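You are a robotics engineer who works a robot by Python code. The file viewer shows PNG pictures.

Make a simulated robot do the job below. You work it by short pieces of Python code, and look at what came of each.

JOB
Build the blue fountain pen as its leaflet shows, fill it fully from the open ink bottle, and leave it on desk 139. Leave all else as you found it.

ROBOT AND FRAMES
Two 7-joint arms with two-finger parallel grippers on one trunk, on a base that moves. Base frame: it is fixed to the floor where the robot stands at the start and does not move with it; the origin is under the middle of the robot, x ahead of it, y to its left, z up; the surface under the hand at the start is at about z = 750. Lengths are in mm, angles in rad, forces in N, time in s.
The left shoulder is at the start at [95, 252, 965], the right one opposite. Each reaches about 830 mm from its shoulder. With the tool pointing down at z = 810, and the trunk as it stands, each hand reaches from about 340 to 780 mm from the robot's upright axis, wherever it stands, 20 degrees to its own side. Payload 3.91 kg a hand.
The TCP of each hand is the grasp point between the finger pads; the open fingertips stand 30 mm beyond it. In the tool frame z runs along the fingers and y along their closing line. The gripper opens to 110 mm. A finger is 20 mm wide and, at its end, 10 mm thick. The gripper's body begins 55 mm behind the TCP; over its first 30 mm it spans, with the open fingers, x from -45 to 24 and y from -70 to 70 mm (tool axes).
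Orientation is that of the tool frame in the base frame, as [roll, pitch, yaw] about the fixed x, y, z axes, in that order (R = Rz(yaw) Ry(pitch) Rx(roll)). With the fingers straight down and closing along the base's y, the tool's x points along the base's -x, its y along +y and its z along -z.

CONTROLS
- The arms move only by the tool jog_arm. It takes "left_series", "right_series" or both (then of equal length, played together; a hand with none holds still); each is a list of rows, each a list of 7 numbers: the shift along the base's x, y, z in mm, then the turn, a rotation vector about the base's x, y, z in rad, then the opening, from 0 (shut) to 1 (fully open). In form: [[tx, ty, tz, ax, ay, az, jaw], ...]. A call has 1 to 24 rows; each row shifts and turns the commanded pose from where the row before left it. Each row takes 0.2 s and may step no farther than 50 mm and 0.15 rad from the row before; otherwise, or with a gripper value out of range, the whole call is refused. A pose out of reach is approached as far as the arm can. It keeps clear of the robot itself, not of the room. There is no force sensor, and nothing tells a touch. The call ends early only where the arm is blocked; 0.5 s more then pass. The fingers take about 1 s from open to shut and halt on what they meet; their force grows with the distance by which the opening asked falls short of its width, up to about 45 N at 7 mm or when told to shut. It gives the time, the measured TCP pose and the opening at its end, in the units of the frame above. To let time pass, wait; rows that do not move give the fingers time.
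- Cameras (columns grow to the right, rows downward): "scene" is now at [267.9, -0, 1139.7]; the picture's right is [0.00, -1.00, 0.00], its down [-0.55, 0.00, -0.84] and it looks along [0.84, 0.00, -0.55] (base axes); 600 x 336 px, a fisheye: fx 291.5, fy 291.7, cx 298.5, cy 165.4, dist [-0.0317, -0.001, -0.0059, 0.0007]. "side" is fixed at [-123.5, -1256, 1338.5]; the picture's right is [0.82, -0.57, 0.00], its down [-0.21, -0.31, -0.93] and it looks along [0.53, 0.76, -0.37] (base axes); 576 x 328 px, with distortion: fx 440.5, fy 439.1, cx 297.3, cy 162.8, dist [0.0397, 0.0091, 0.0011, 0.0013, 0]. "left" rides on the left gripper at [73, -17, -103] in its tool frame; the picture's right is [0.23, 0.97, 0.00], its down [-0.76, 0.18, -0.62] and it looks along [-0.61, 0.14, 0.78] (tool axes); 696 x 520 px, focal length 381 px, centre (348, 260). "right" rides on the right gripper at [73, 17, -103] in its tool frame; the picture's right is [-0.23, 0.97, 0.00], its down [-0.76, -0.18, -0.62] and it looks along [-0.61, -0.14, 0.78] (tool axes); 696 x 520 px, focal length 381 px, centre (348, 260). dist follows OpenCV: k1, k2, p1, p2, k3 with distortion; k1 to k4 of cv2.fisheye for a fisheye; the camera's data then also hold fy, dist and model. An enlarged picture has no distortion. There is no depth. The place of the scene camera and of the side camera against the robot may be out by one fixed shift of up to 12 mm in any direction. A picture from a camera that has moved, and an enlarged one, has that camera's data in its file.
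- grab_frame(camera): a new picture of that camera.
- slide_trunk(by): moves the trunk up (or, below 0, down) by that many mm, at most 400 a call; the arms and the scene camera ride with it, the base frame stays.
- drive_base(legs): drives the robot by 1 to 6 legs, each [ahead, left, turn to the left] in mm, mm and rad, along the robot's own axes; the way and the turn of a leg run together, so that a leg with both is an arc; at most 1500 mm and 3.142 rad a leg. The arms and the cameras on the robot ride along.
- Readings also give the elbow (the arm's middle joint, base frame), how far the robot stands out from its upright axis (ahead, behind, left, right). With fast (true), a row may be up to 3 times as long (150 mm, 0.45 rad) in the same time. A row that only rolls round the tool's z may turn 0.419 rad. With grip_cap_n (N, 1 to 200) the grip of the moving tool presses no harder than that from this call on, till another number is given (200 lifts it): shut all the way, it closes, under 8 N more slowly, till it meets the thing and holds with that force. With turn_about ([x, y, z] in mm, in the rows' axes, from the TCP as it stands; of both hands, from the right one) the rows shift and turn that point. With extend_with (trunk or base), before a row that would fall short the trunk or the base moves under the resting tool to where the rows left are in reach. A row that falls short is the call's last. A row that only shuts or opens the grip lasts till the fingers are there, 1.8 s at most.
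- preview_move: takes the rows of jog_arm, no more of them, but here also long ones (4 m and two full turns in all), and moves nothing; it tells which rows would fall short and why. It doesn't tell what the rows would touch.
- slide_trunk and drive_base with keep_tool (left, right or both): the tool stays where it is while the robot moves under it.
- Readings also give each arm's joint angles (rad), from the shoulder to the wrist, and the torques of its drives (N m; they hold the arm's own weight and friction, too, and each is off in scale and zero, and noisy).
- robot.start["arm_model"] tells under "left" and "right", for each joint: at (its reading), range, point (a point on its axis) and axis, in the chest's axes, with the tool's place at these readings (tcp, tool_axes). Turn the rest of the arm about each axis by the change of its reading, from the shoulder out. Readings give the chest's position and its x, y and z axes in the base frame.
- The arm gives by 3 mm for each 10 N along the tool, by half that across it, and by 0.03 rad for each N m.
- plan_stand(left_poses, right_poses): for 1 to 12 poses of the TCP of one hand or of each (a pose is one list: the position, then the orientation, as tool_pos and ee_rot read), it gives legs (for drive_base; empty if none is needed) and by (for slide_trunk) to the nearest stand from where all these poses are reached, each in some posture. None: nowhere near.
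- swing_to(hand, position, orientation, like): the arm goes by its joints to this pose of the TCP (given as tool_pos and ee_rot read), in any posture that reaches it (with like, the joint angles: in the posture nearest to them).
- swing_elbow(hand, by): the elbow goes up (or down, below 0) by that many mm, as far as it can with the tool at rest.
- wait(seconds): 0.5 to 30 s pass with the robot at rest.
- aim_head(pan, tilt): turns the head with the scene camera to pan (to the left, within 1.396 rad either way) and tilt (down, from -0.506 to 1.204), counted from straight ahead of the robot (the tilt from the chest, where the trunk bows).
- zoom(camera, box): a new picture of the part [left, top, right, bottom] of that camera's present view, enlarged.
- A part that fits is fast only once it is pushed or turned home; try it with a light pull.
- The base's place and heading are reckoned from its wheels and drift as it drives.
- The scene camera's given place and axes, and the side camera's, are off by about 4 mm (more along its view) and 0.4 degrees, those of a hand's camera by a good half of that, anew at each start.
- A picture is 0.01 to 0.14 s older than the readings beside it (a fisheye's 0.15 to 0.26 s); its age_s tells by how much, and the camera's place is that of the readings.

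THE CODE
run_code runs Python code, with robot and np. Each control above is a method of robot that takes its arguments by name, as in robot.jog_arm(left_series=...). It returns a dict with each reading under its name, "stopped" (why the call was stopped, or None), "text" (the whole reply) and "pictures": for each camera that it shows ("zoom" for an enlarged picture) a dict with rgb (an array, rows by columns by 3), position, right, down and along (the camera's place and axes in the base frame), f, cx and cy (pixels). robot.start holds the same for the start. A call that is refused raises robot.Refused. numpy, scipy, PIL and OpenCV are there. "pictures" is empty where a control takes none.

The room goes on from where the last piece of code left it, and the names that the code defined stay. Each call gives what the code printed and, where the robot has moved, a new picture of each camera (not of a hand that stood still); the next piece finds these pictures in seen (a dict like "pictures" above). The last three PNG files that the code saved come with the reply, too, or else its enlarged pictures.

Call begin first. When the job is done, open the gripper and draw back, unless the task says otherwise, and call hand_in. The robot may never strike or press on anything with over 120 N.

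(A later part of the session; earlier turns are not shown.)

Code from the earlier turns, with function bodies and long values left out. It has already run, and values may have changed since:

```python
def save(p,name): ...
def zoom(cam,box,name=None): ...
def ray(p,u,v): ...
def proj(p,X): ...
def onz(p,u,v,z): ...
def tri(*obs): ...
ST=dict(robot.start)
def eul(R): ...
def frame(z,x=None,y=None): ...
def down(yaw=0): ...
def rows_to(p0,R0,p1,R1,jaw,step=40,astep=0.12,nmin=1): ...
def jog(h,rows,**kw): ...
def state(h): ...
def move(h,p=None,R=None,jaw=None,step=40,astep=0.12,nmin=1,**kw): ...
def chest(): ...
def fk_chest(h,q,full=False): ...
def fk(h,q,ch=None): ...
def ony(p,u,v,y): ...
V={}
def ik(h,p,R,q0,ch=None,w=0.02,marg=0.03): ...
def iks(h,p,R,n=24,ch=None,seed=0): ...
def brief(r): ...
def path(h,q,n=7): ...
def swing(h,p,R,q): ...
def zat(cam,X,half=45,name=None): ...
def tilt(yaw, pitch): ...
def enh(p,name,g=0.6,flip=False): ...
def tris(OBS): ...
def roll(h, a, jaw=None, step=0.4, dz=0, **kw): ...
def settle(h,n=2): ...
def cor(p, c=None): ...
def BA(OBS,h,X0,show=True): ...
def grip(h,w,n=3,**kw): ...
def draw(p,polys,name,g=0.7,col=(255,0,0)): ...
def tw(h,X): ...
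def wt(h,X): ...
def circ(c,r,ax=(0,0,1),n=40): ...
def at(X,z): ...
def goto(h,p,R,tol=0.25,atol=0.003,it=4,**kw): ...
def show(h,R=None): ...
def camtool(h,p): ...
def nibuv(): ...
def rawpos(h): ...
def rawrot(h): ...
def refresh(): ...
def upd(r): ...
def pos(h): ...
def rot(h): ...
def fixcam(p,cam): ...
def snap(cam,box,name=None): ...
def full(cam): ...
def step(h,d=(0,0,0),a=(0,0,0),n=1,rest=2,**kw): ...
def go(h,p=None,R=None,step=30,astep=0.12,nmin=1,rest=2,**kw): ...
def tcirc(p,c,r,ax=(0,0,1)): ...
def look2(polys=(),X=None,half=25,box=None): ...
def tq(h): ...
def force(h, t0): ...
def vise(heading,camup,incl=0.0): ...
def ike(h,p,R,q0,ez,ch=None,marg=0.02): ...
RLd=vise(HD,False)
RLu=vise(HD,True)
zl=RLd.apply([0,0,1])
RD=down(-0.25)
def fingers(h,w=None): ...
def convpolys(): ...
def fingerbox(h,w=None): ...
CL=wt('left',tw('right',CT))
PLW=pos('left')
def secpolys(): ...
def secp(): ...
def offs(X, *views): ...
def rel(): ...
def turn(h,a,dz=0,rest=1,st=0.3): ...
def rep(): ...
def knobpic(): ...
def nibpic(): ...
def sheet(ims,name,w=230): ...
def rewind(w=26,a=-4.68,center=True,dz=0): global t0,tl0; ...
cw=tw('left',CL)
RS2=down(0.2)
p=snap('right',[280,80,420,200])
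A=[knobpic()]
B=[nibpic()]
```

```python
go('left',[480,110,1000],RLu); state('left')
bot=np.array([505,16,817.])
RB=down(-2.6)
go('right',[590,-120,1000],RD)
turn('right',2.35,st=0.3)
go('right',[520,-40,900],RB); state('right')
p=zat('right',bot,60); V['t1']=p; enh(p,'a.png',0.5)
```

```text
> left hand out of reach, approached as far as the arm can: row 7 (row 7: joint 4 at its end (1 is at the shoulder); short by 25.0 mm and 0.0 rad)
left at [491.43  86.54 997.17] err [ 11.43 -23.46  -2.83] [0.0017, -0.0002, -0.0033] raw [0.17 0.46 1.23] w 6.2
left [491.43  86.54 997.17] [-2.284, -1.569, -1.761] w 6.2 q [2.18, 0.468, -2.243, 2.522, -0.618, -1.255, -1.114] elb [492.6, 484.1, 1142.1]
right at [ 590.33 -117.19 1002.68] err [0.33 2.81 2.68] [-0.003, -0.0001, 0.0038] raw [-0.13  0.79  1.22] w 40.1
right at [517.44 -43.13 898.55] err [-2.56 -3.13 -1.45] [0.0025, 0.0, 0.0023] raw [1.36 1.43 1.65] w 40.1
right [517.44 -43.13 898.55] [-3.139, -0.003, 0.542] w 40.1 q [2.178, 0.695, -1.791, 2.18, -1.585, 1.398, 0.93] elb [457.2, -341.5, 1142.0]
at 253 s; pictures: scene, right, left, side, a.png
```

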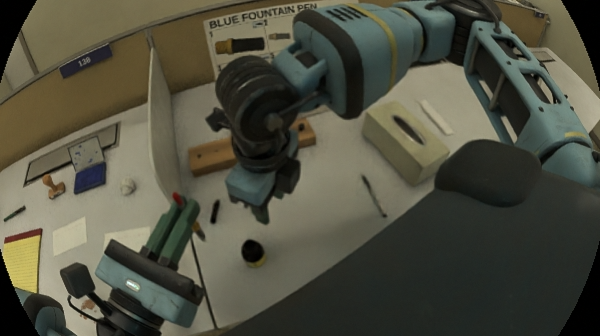

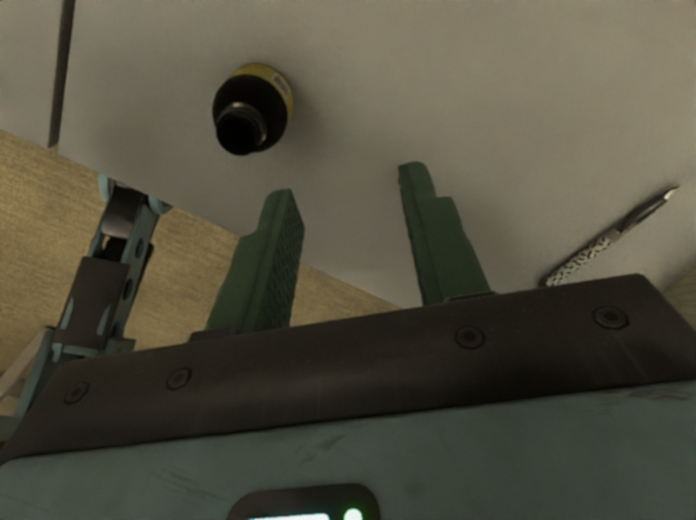

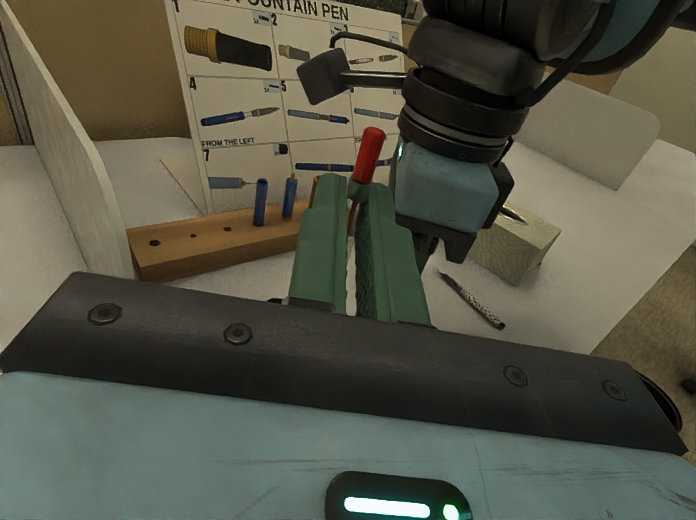

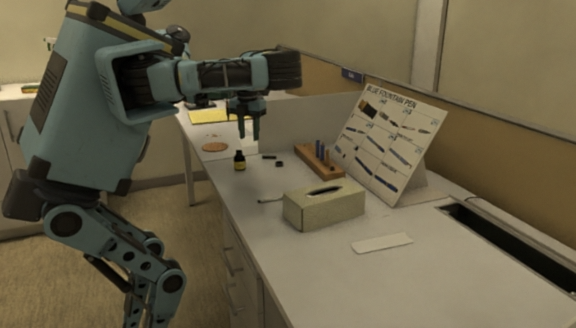

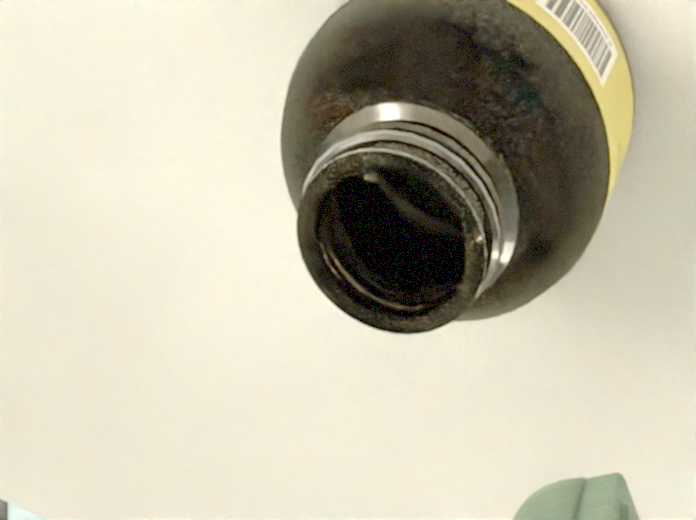

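```python
RV=tilt(2.1,0.7); dv=np.array([np.cos(2.1),np.sin(2.1),0])
pv=at(bot,845)-dv*50
q,e,ea=ik('right',pv,RV,np.array(ST['right_joint angles'])+[0,0,0,0,0,0,1.6]); print(q,e,ea,fk('right',q)[2][[3,5]])
go('right',[545,-55,910],RB); turn('right',1.58,st=0.3)
go('right',pv+[0,0,40],RV); go('right',pv,RV); state('right')
p=zat('right',at(bot,785),90); V['t2']=p; enh(p,'a.png',0.45)
```

```text
[ 1.78  0.85 -1.59  1.88 -1.15  1.11  1.88] 0.0001388064466381897 1.6135248853676293e-06 [[ 417.58 -380.99 1047.88]
 [ 592.09 -132.87  990.37]]
right at [546.57 -53.26 910.21] err [1.57 1.74 0.21] [0.0004, -0.0062, 0.001] raw [-0.07  0.96  0.29] w 40.1
right at [531.71 -28.07 884.5 ] err [ 1.47 -0.91 -0.5 ] [-0.0026, -0.0004, 0.005] raw [ 0.59 -0.33  0.3 ] w 40.1
right at [528.67 -27.46 844.76] err [-1.57 -0.3  -0.24] [-0.0029, 0.0024, -0.0015] raw [0.23 1.16 0.24] w 40.1
right [528.67 -27.46 844.76] [3.14, 0.699, -1.045] w 40.1 q [1.799, 0.843, -1.66, 1.869, -1.134, 1.072, 1.852] elb [415.5, -378.0, 1061.7]
at 259 s; pictures: scene, right, side, a.png
```

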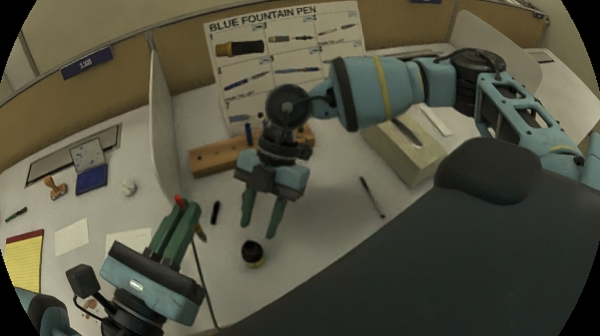

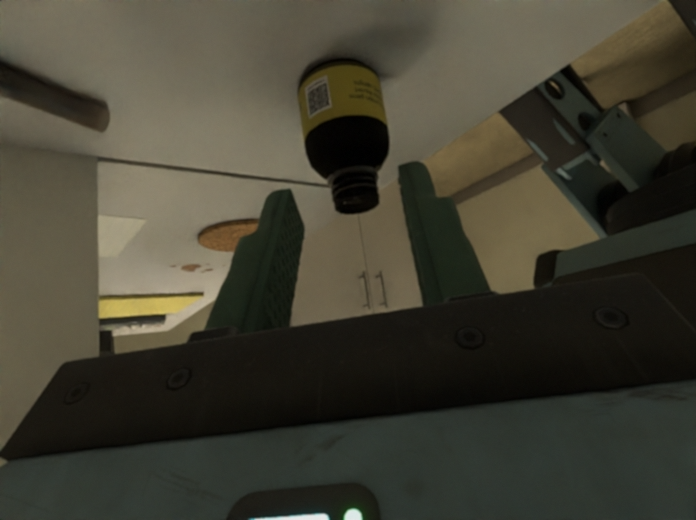

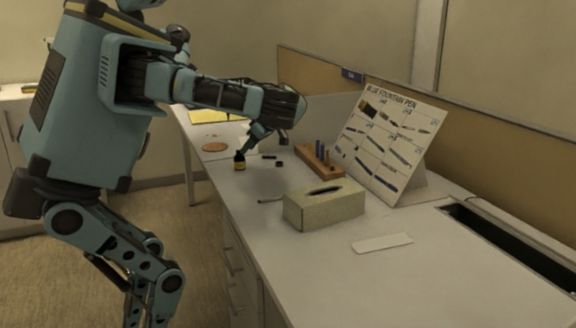

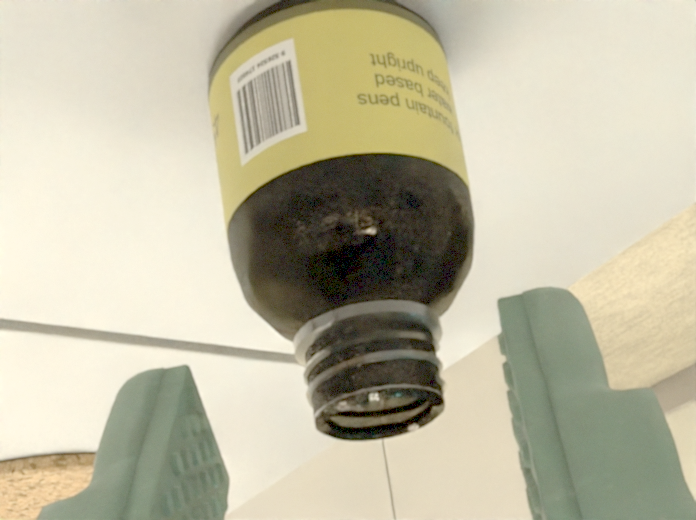

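```python
bot,res=tri((cor(V['t1']),391,241),(cor(V['t2']),379,413)); print(bot,res)
p=zat('right',at(bot,780),100); draw(p,[circ(bot,10.8),circ(bot,8.6),circ(at(bot,751),20),circ(at(bot,782),20),circ(at(bot,803),12)],'a.png',0.5,col=None)
go('right',pv+[15,-25,50],RV)
# camera straight above the mouth: fingers lean back by 0.3
RT=tilt(2.1,-0.3); cam_t=np.array([73,17,-103.])
pc=at(bot,985)-RT.apply(cam_t); print(pc, pc+RT.apply([0,0,-190]), pc+RT.apply([0,0,30]),pos('left'))
```

```text
[505.96  11.04 814.76] [0.07, 0.07]
right at [544.8  -48.92 894.95] err [-0.45  3.24 -0.05] [-0.0008, 0.002, -0.0042] raw [-0.2  -0.18 -0.45] w 40.1
[500.8   53.54 865.03] [ 472.45  102.01 1046.54] [505.27  45.89 836.37] [491.63  86.79 998.76]
at 259 s; pictures: scene, right, side, a.png
```

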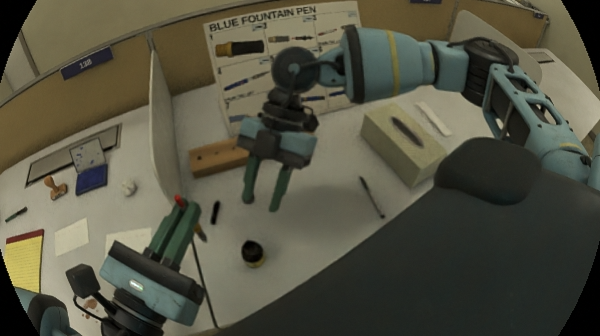

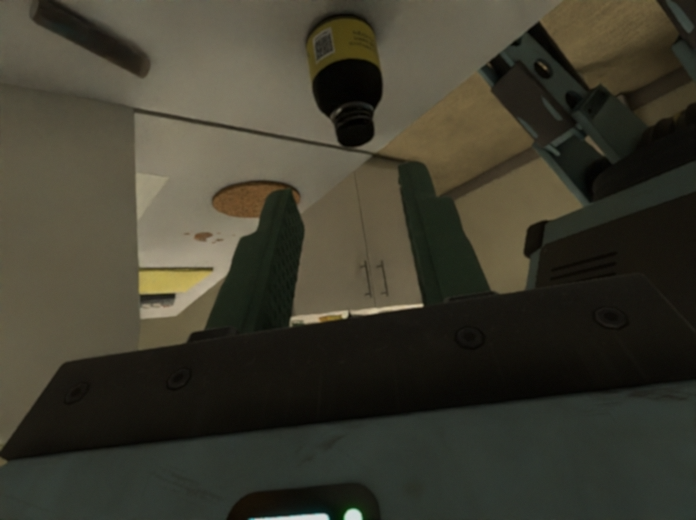

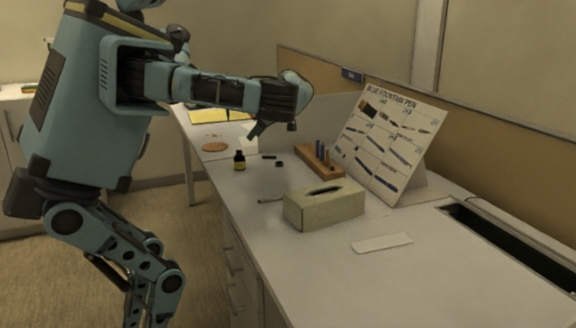

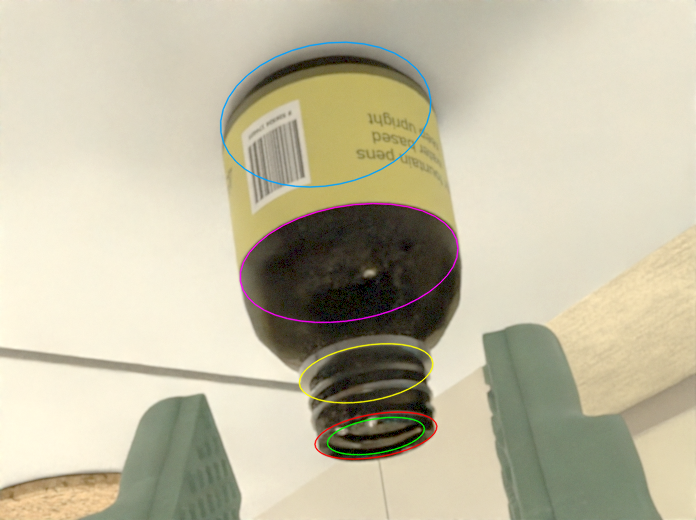

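```python
go('right',[550,-70,900],down(2.1)); turn('right',-1.3,st=0.3)
RT=tilt(-2.9,-0.25); pc=at(bot,975)-RT.apply(cam_t); print(pc, pc+RT.apply([0,0,-190]), pc+RT.apply([0,0,30]))
go('right',pc+[10,-40,20],RT); go('right',pc,RT,step=15); state('right')
p=zat('right',at(bot,815),42); V['t3']=p; enh(p,'a.png',0.35)
a=np.mean([zat('right',at(bot,815),42)['rgb'].astype(float) for i in range(3)],0); save((np.clip(a/40,0,1)**0.6*255).astype(np.uint8),'b.png')
```

```text
right at [551.64 -71.   899.19] err [ 1.64 -1.   -0.81] [0.0, -0.0023, 0.0018] raw [ 0.96 -1.2   0.41] w 40.1
[457.96  16.72 857.14] [ 412.32    5.47 1041.23] [465.17  18.49 828.07]
right at [468.06 -20.77 879.27] err [0.1  2.52 2.13] [0.003, -0.0009, -0.0016] raw [ 0.64 -0.83  0.43] w 40.1
right at [457.5   13.75 858.59] err [-0.46 -2.97  1.44] [0.002, -0.0004, -0.0017] raw [ 0.2   0.95 -0.59] w 40.1
right [457.5   13.75 858.59] [-3.14, -0.251, 0.238] w 40.1 q [2.023, 0.515, -1.869, 2.407, -2.079, 1.414, 1.721] elb [486.3, -291.5, 1107.1]
at 265 s; pictures: scene, right, left, side, a.png, b.png
```

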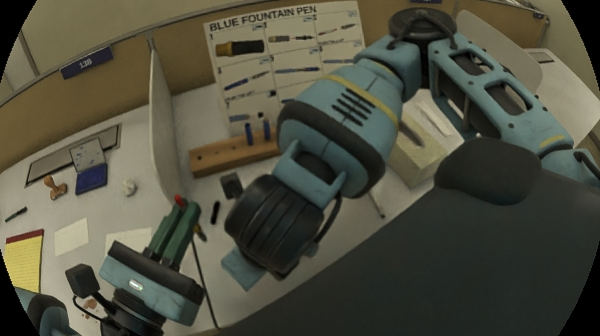

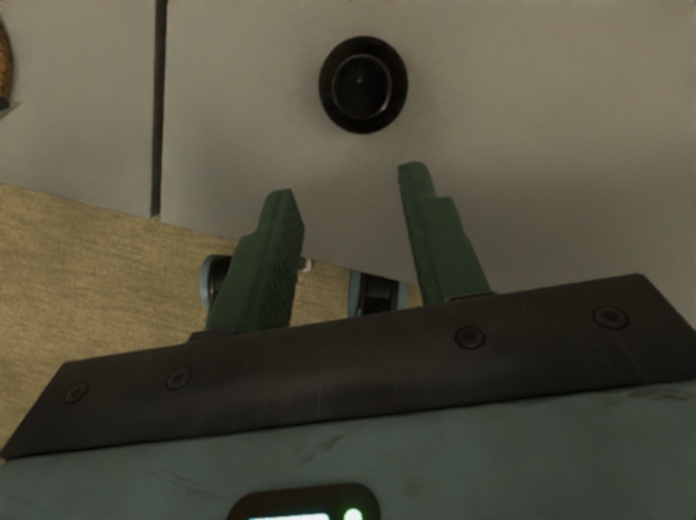

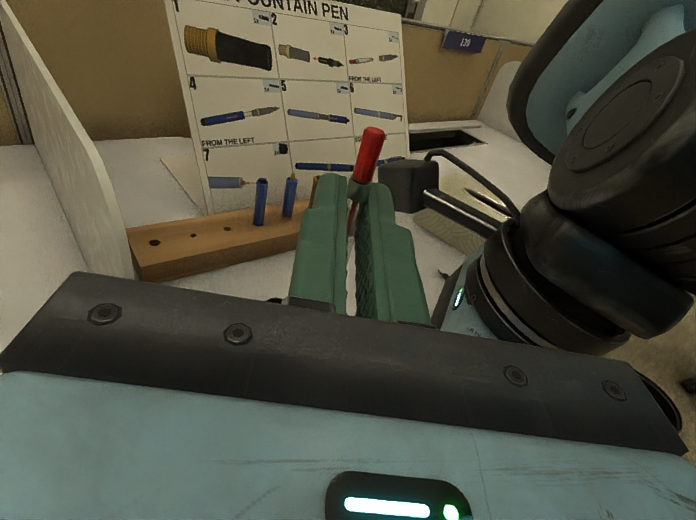

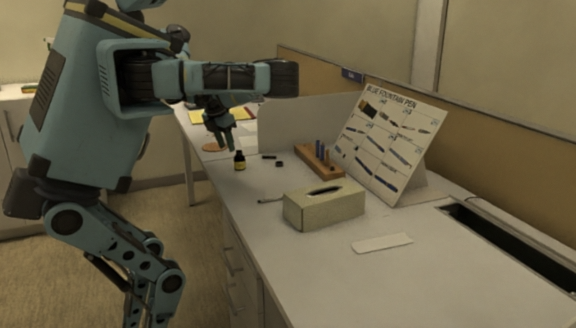

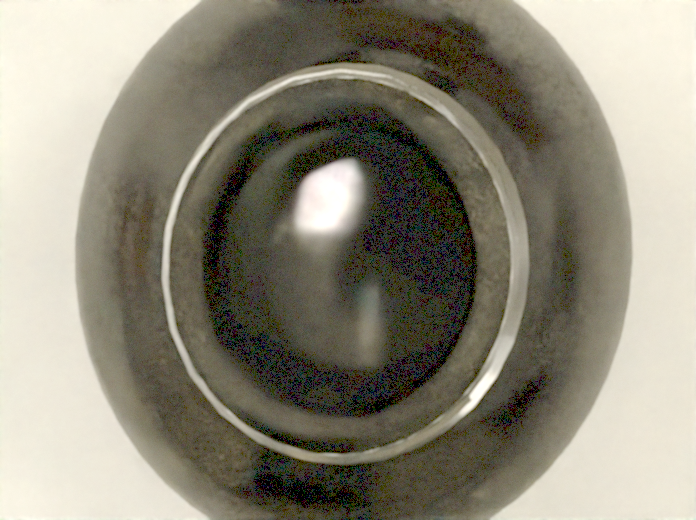

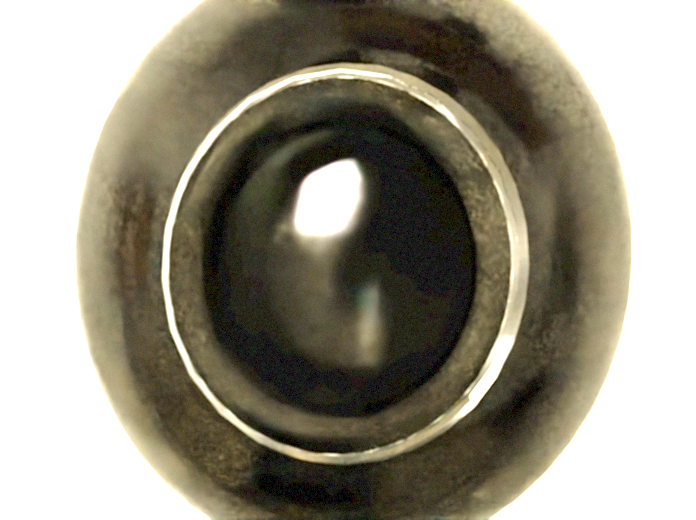

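```python
b2=onz(cor(V['t3']),340,264,814.8); print(b2)
go('right',[500,-80,890],RT); go('right',[560,-90,900],down(-2.9))
YV=2.45; RV=tilt(YV,0.7); dv=np.array([np.cos(YV),np.sin(YV),0])
turn('right',0.9,st=0.3)
go('right',at(bot,860)-dv*95,RV); state('right')
TIP=np.array([-90,0,15.3])
go('left',at(bot,1000)-zl*15.3,RLu)
go('left',at(bot,814.8+90+25)-zl*15.3,RLu,step=20); state('left')
def penp(): return [circ(tw('left',[x,0,15.3]),r,rot('left').apply([1,0,0])) for x,r in((-26.4,5.2),(-40.2,6.6),(-66,5.3),(-71.7,4.5))]+[tw('left',TIP),circ(bot,8.6)]
p=zat('right',at(bot,860),100); V['u1']=p; draw(p,penp(),'a.png',0.6,col=None)
```

```text
[505.09  12.67 814.8 ]
right at [501.65 -79.8  890.92] err [1.65 0.2  0.92] [-0.0023, 0.0047, 0.0001] raw [ 0.35 -0.3  -0.62] w 40.1
right at [558.16 -90.61 898.31] err [-1.84 -0.61 -1.69] [0.0046, -0.0005, 0.0016] raw [ 1.34 -0.89 -1.91] w 40.1
right at [579.01 -49.47 861.05] err [-0.13  0.09  1.05] [0.0021, -0.0019, 0.0025] raw [ 0.79 -0.73  0.55] w 40.1
right [579.01 -49.47 861.05] [-3.139, 0.7, -0.688] w 40.1 q [1.913, 0.682, -1.696, 1.534, -0.969, 1.408, 1.415] elb [457.3, -335.7, 1077.6]
left at [499.1   21.64 999.3 ] err [ 2.65 -1.38 -0.7 ] [0.0027, 0.0027, 0.0075] raw [-1.6   1.86 -0.1 ] w 6.2
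left at [494.44  23.27 929.78] err [-2.01  0.25 -0.02] [-0.0017, -0.0033, -0.0025] raw [-0.64  0.43 -0.88] w 6.2
left [494.44  23.27 929.78] [-0.552, -1.568, 2.792] w 6.2 q [1.963, 0.234, -2.239, 2.257, -0.681, -1.314, -1.107] elb [512.3, 407.2, 1077.8]
at 274 s; pictures: scene, right, left, side, a.png
```

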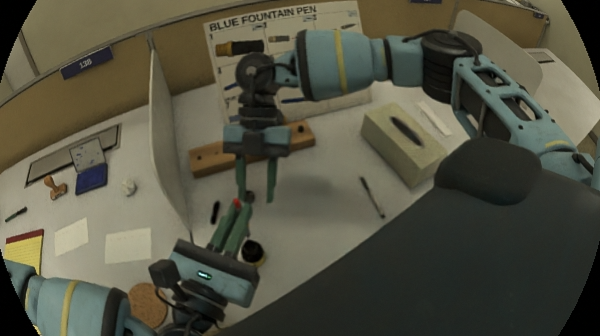

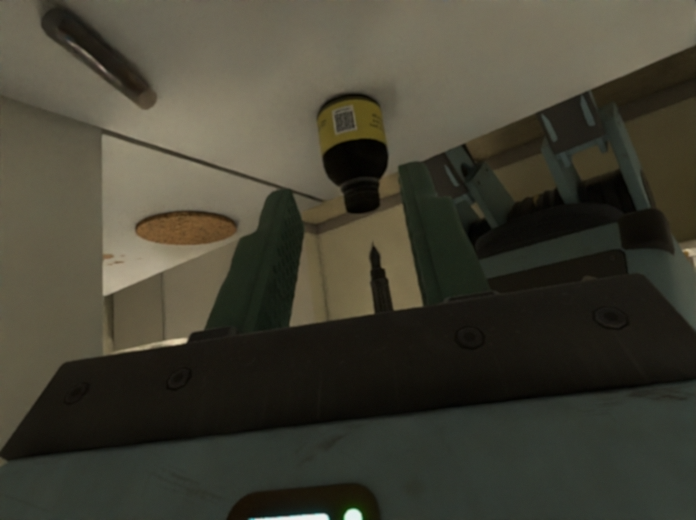

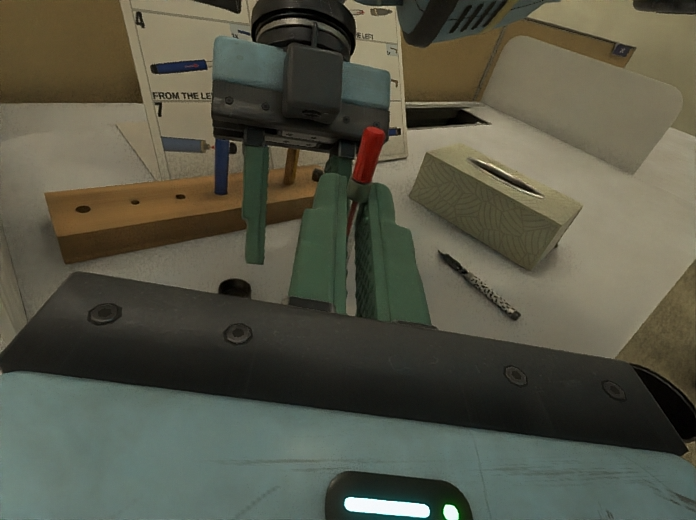

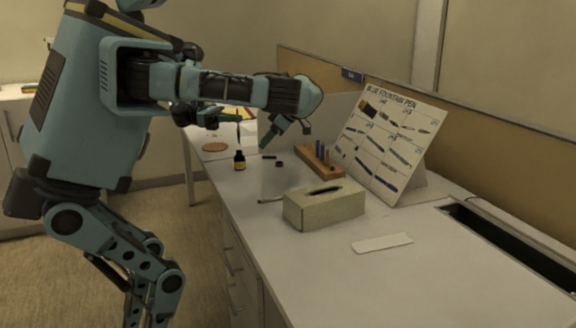

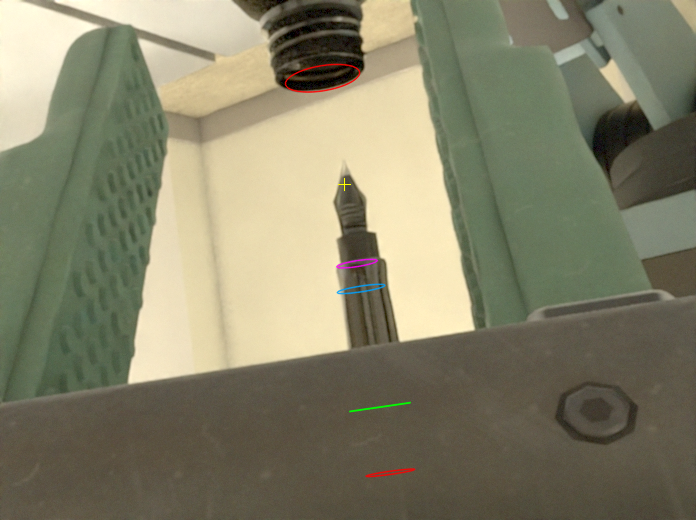

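```python
s=zat('side',at(bot,860),32); draw(s,penp()+fingerbox('left'),'b.png',0.6,col=None)
go('right',at(bot,925)-dv*110,RV); grip('right',70,n=1)
p=zat('right',at(bot,900),110); V['u2']=p; draw(p,penp()+fingerbox('left'),'a.png',0.6,col=None)
print(pos('left'),rawpos('left'),pos('right'),rawpos('right'))
```

```text
right at [591.24 -60.84 926.46] err [ 0.55 -1.72  1.46] [-0.0006, -0.0016, 0.0028] raw [1.06 0.14 0.44] w 40.1
right width 70.2 [590.47 -60.24 926.6 ]
[494.44  23.27 929.78] [493.8  23.7 928.9] [590.47 -60.24 926.6 ] [590.  -59.9 926.9]
at 275 s; pictures: scene, right, side, b.png, a.png
```

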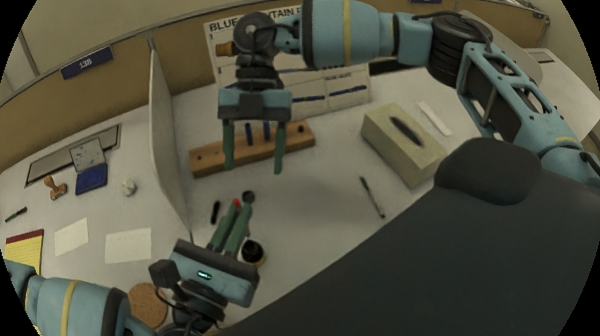

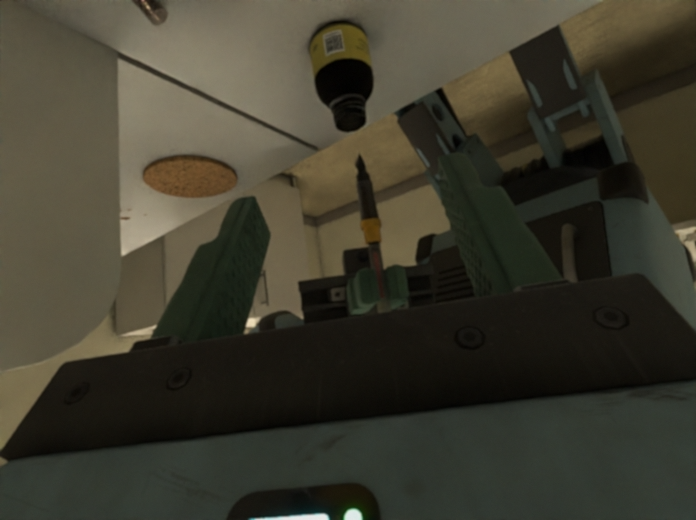

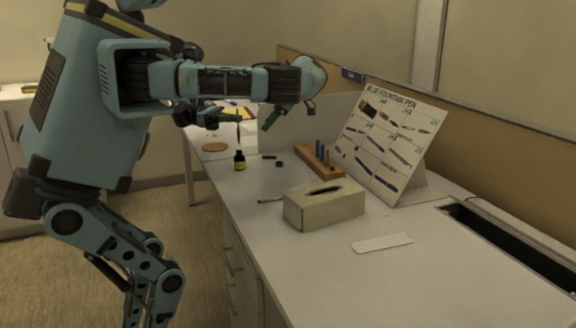

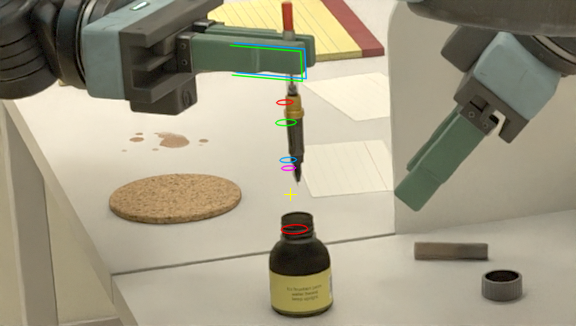

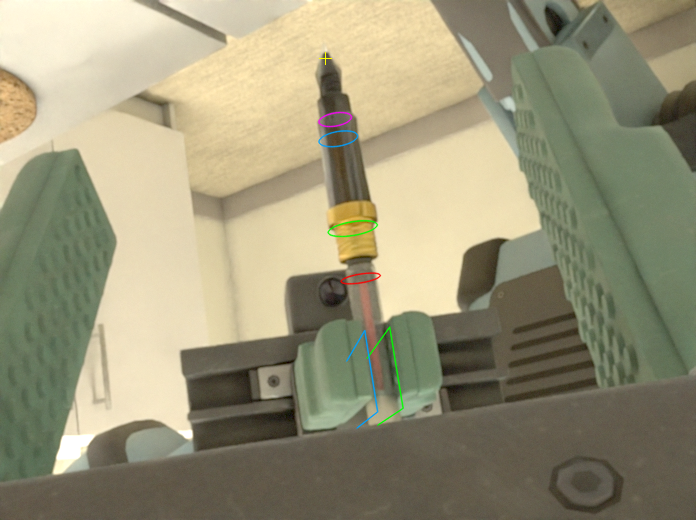

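```python
go('right',at(bot,870)-dv*85,RV)
step('left',[-1.8,1.6,-14],n=4); print(pos('left'))
def two():
    p=zat('right',at(bot,822),62); draw(p,[[at(bot,760),at(bot,900)]],'a.png',0.6)
    s=zat('side',at(bot,835),20); enh(s,'b.png',0.7); return p,s
p,s=two()
```

```text
right at [571.09 -42.44 869.63] err [-0.34  0.74 -0.37] [0.001, 0.0017, -0.0053] raw [1.01 1.24 0.57] w 70.2
[491.77  26.66 914.2 ]
at 278 s; pictures: scene, right, left, side, a.png, b.png
```

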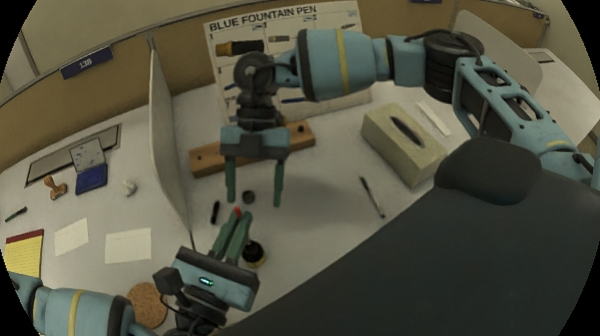

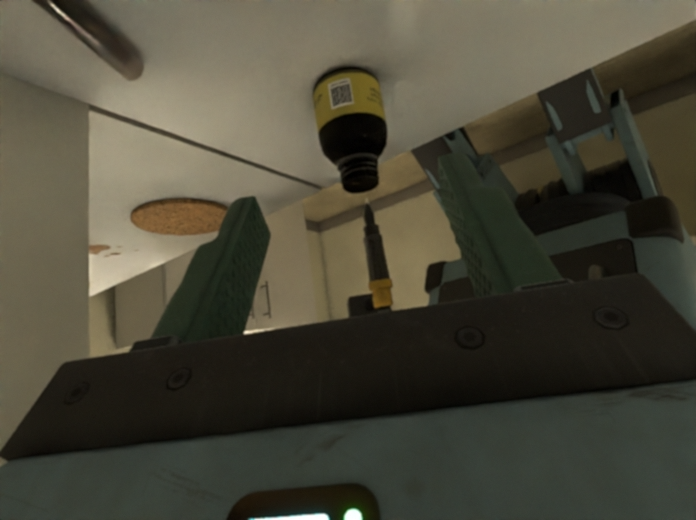

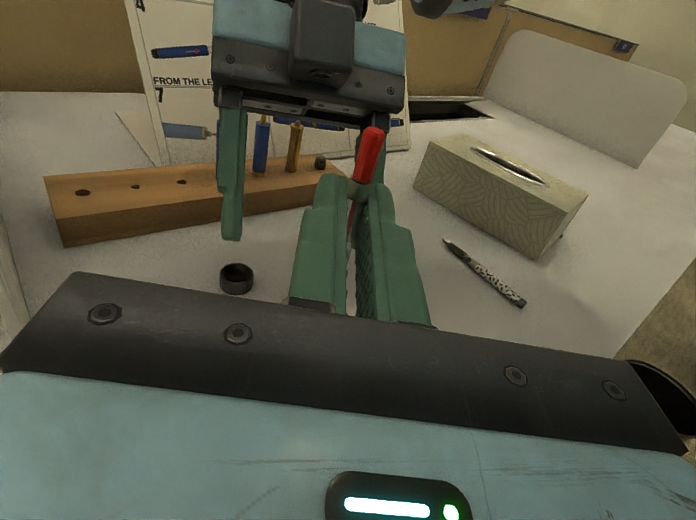

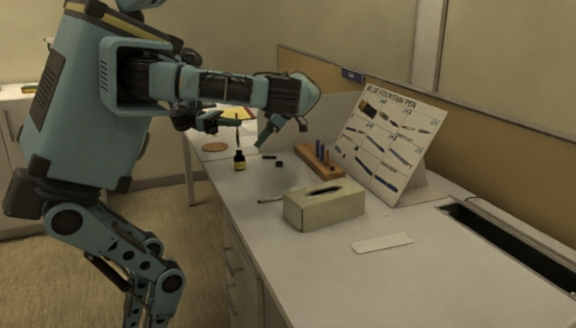

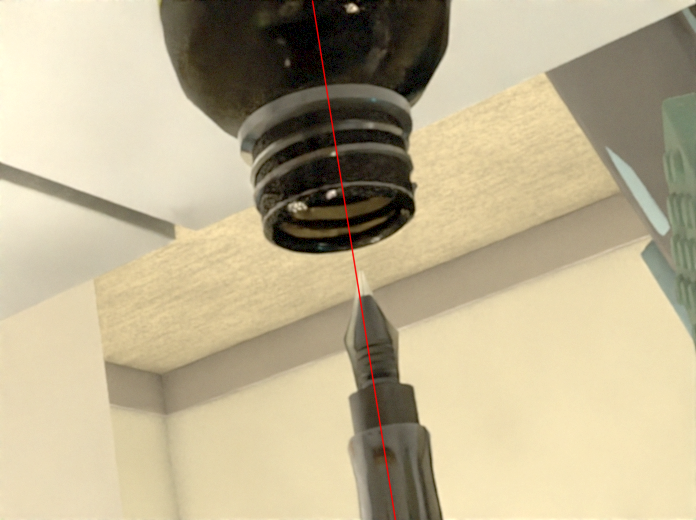

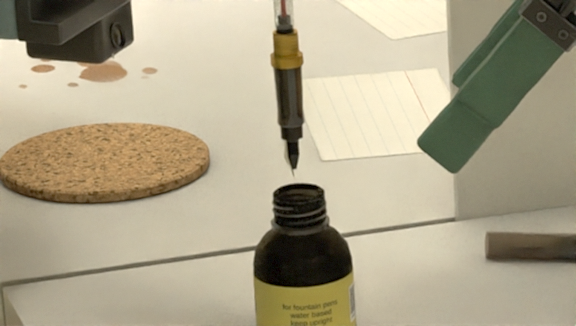

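```python
tl0=tq('left')
step('left',[2.1,1.3,-3],n=2)
step('left',[0,0,-19],n=6); print(pos('left'),force('left',tl0))
p,s=two()
```

```text
[493.8   27.89 893.03] [ 1.1  -1.91 -1.45]
at 280 s; pictures: scene, left, side, a.png, b.png
```

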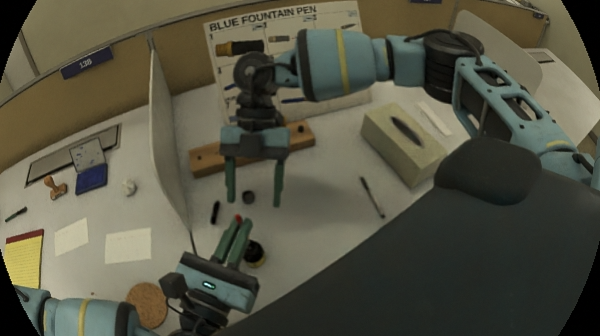

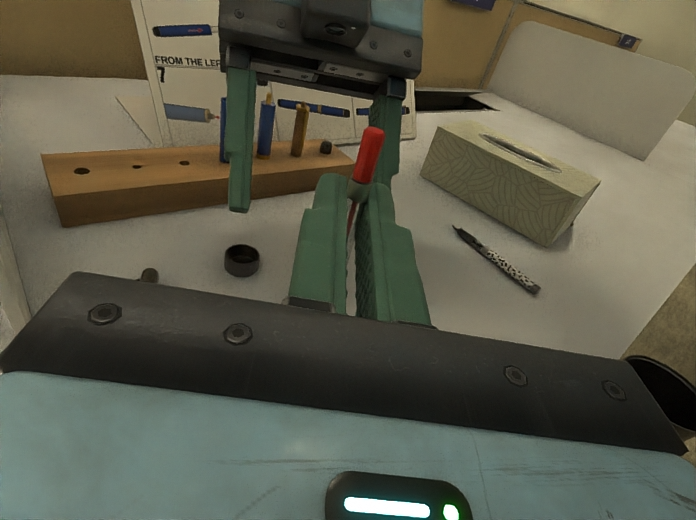

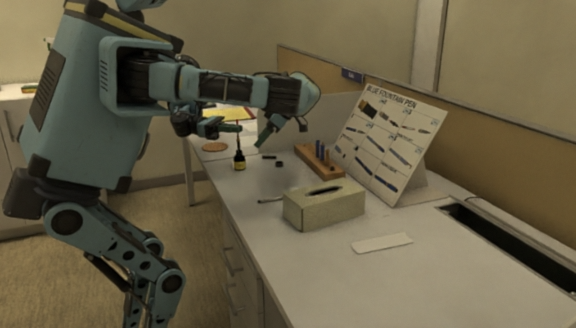

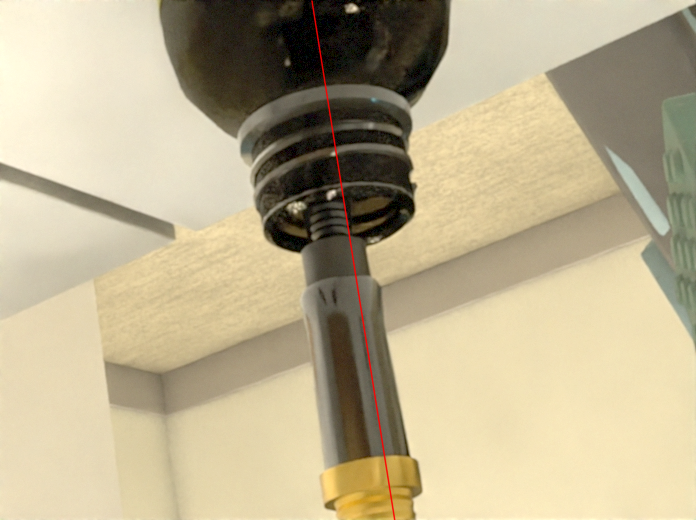

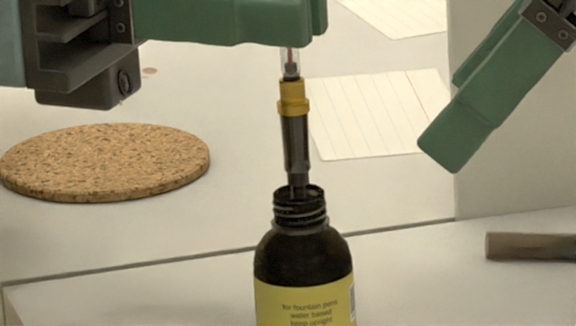

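```python
step('left',[-0.5,-0.9,-14],n=5); print(pos('left'),force('left',tl0))
p,s=two(); save(p,'c.png')
step('left',[0,0,-18],n=6); print(pos('left'),force('left',tl0))
p,s=two(); state('left')
```

```text
[494.44  26.85 879.04] [ 2.25 -2.15 -2.48]
[494.93  26.9  861.86] [ 2.71 -4.69 -3.51]
left [494.93  26.9  861.86] [-0.554, -1.569, 2.791] w 6.2 q [1.712, 0.295, -2.215, 2.087, -0.885, -1.197, -1.126] elb [484.1, 426.9, 1002.1]
at 284 s; pictures: scene, left, side, c.png, a.png, b.png
```

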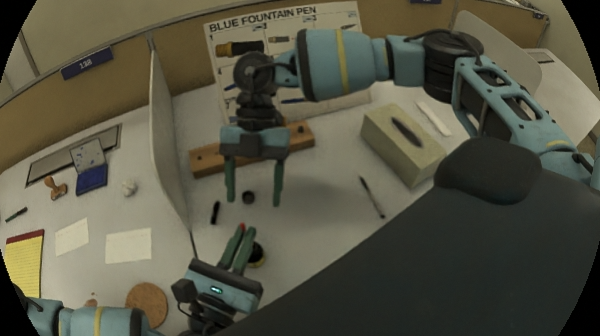

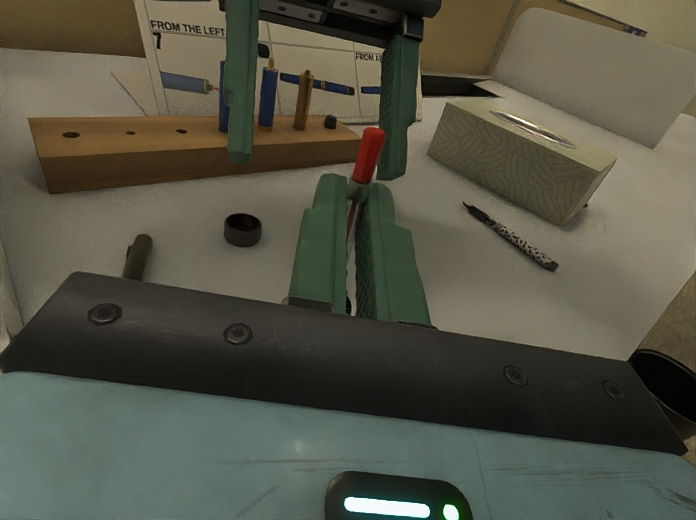

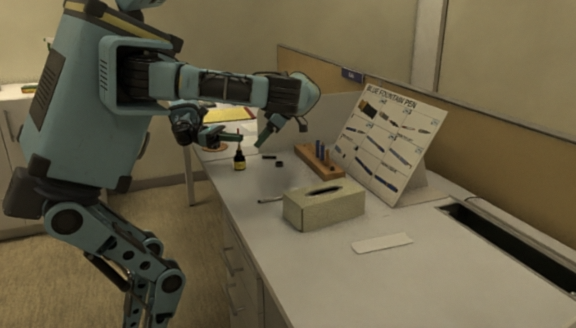

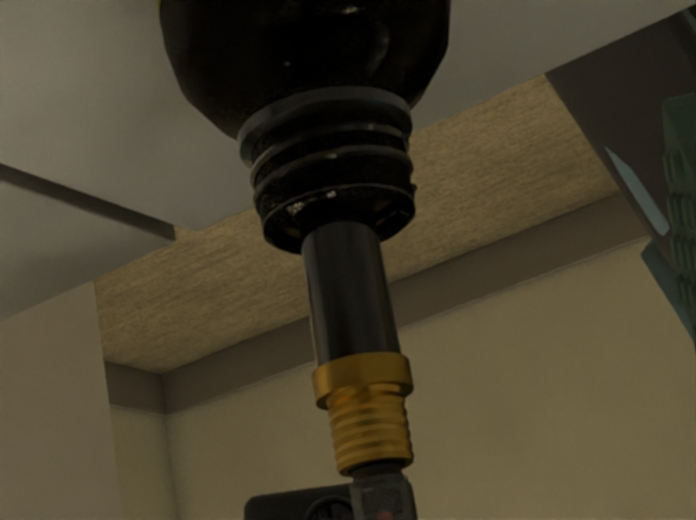

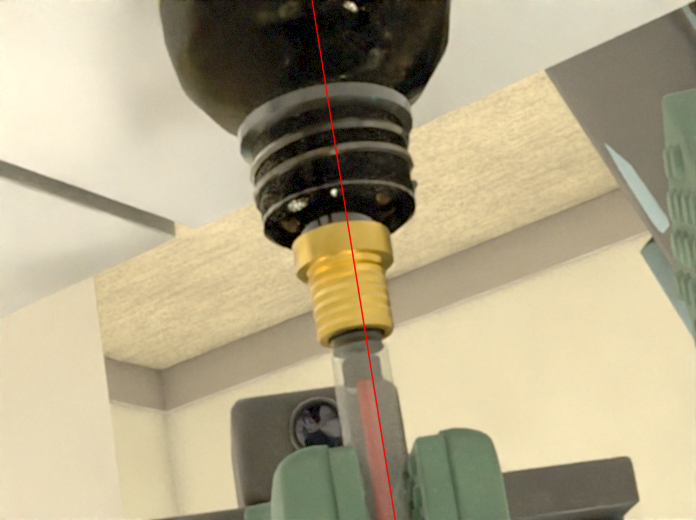

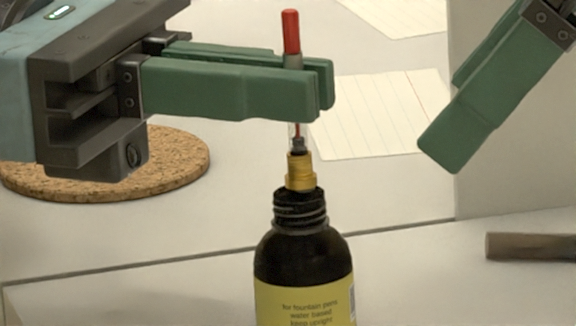

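```python
step('left',[0,0,-2],n=2); print(pos('left'))
V['w0']=zat('side',at(bot,835),20)
go('right',[600,-70,950],RV); go('right',[590,-70,990],down(YV))
grip('right',26,n=1)
turn('right',-2.3,st=0.35); turn('right',-2.3,st=0.35); state('right')
RK=down(0.77); KN=np.array([34.3,0,15.3])
kn=tw('left',KN); print(kn)
go('right',kn+[0,0,75],RK); go('right',kn+[0,0,45],RK,step=15); state('right')
p=snap('right',[280,110,420,215]); V['w1']=p; draw(p,[circ(kn,3.4),circ(kn-[0,0,17],3.8)]+fingerbox('left'),'a.png',col=None)
p=snap('left',[290,30,450,230]); V['w2']=p; draw(p,[circ(kn,3.4)]+fingerbox('right'),'b.png',col=None)
```

```text
[495.18  26.76 860.74]
right at [600.59 -67.24 946.5 ] err [ 0.59  2.76 -3.5 ] [-0.0046, 0.004, 0.0034] raw [ 0.41 -0.66  0.  ] w 70.2
right at [589.65 -72.46 990.58] err [-0.35 -2.46  0.58] [0.006, -0.0068, 0.0026] raw [-0.05 -0.24  1.12] w 70.2
right width 26.2 [589.13 -72.26 990.7 ]
right [587.85 -72.89 990.02] [-3.139, 0.002, -2.373] w 26.2 q [2.164, 0.723, -1.546, 1.927, -1.463, 1.63, -2.705] elb [451.9, -348.6, 1158.1]
[503.9   13.92 893.22]
right at [506.65  13.74 967.79] err [ 2.76 -0.18 -0.42] [-0.0043, 0.0032, -0.0017] raw [ 0.15 -0.24  1.11] w 26.2
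right at [502.87  14.71 937.68] err [-1.03  0.79 -0.54] [0.0054, 0.0016, -0.0028] raw [-0.07 -1.01  1.02] w 26.2
right [502.87  14.71 937.68] [3.138, 0.006, -2.373] w 26.2 q [2.103, 0.536, -1.606, 2.15, -1.543, 1.534, -2.299] elb [483.9, -294.8, 1135.2]
at 295 s; pictures: scene, right, side, a.png, b.png
```

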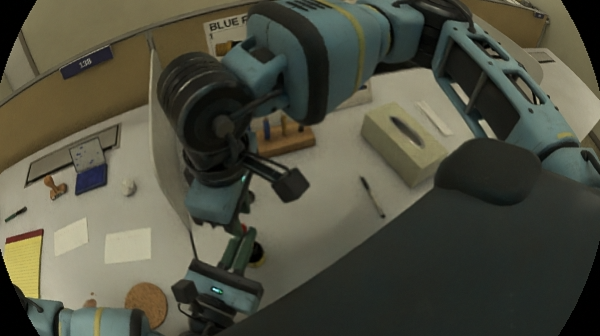

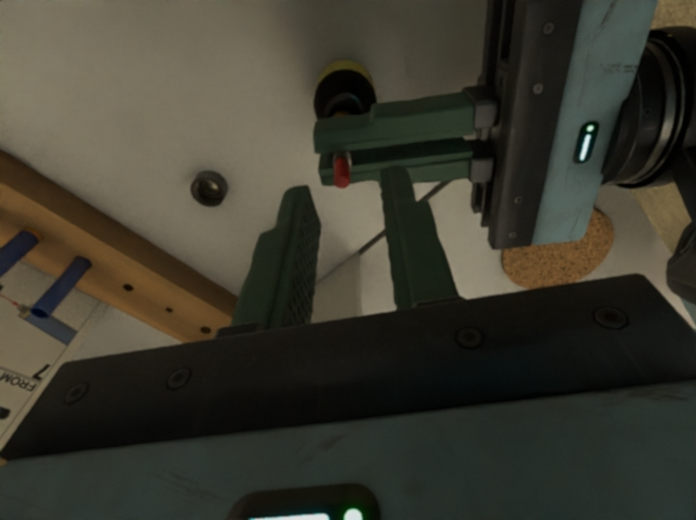

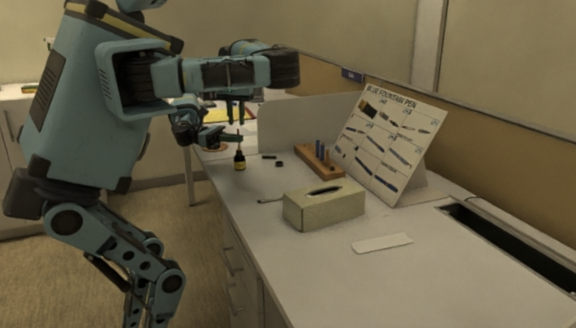

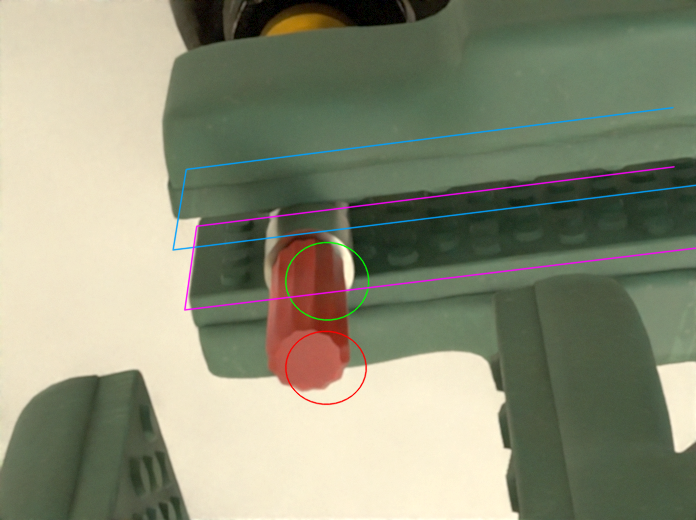

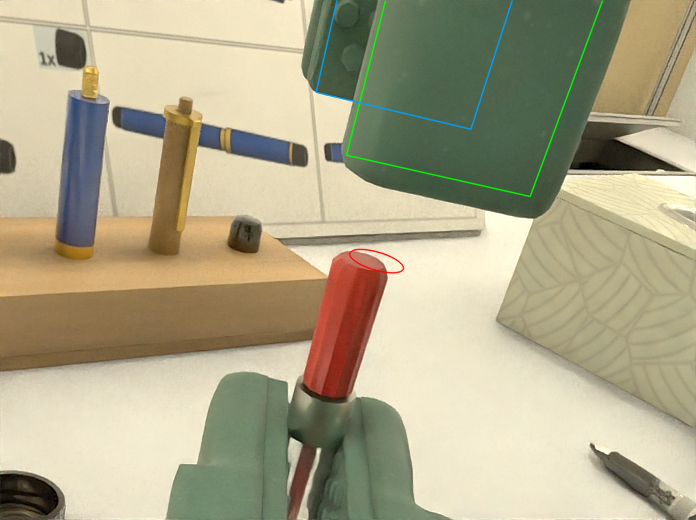

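```python
print(tw('left',KN),pos('left'),rawpos('left'))
kk,res=tri((cor(V['w1']),309,361),(cor(V['w2']),359,263)); print(kk,res,wt('left',kk),wt('right',kk))
print(wt('right',onz(cor(V['w1']),309,361,892.5)))
s=zat('side',at(bot,850),26); enh(s,'b.png',0.7)
```

```text
[505.    15.01 892.72] [495.6   26.96 858.37] [496.1  25.2 859.6]
[505.72  13.19 891.43] [0.82, 0.82] [33.01  0.56 17.17] [-0.87 -3.3  46.24]
[ 0.5  -2.81 45.17]
at 295 s; pictures: b.png
```

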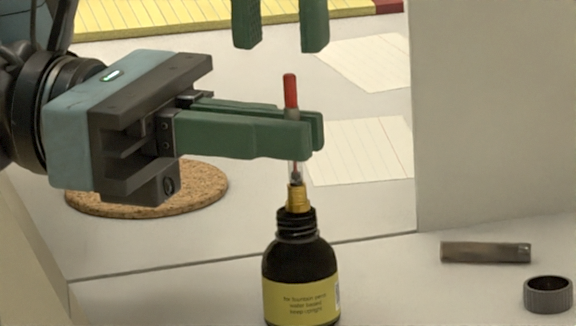

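```python
KN=np.array([33.3,0,16.6])
step('right',RK.apply([-0.3,-2.8,12]),n=3)
step('right',[0,0,-15],n=4); print(wt('right',tw('left',KN)))
def kview():
    p=snap('right',[290,140,410,240]); draw(p,[circ(tw('right',[0,0,z]),r) for z,r in((18,3.4),(35,3.8))],'a.png',col=None)
    q=snap('left',[290,70,450,270]); draw(q,[[tw('right',[0,0,0]),tw('right',[0,0,40])],[tw('left',KN+[15,0,0]),tw('left',KN-[30,0,0])]],'b.png',col=None)
    s=zat('side',at(bot,850),22); enh(s,'c.png',0.7); return p,q,s
p,q,s=kview()
```

```text
[-1.27 -0.51 20.12]
at 297 s; pictures: scene, right, side, a.png, b.png, c.png
```

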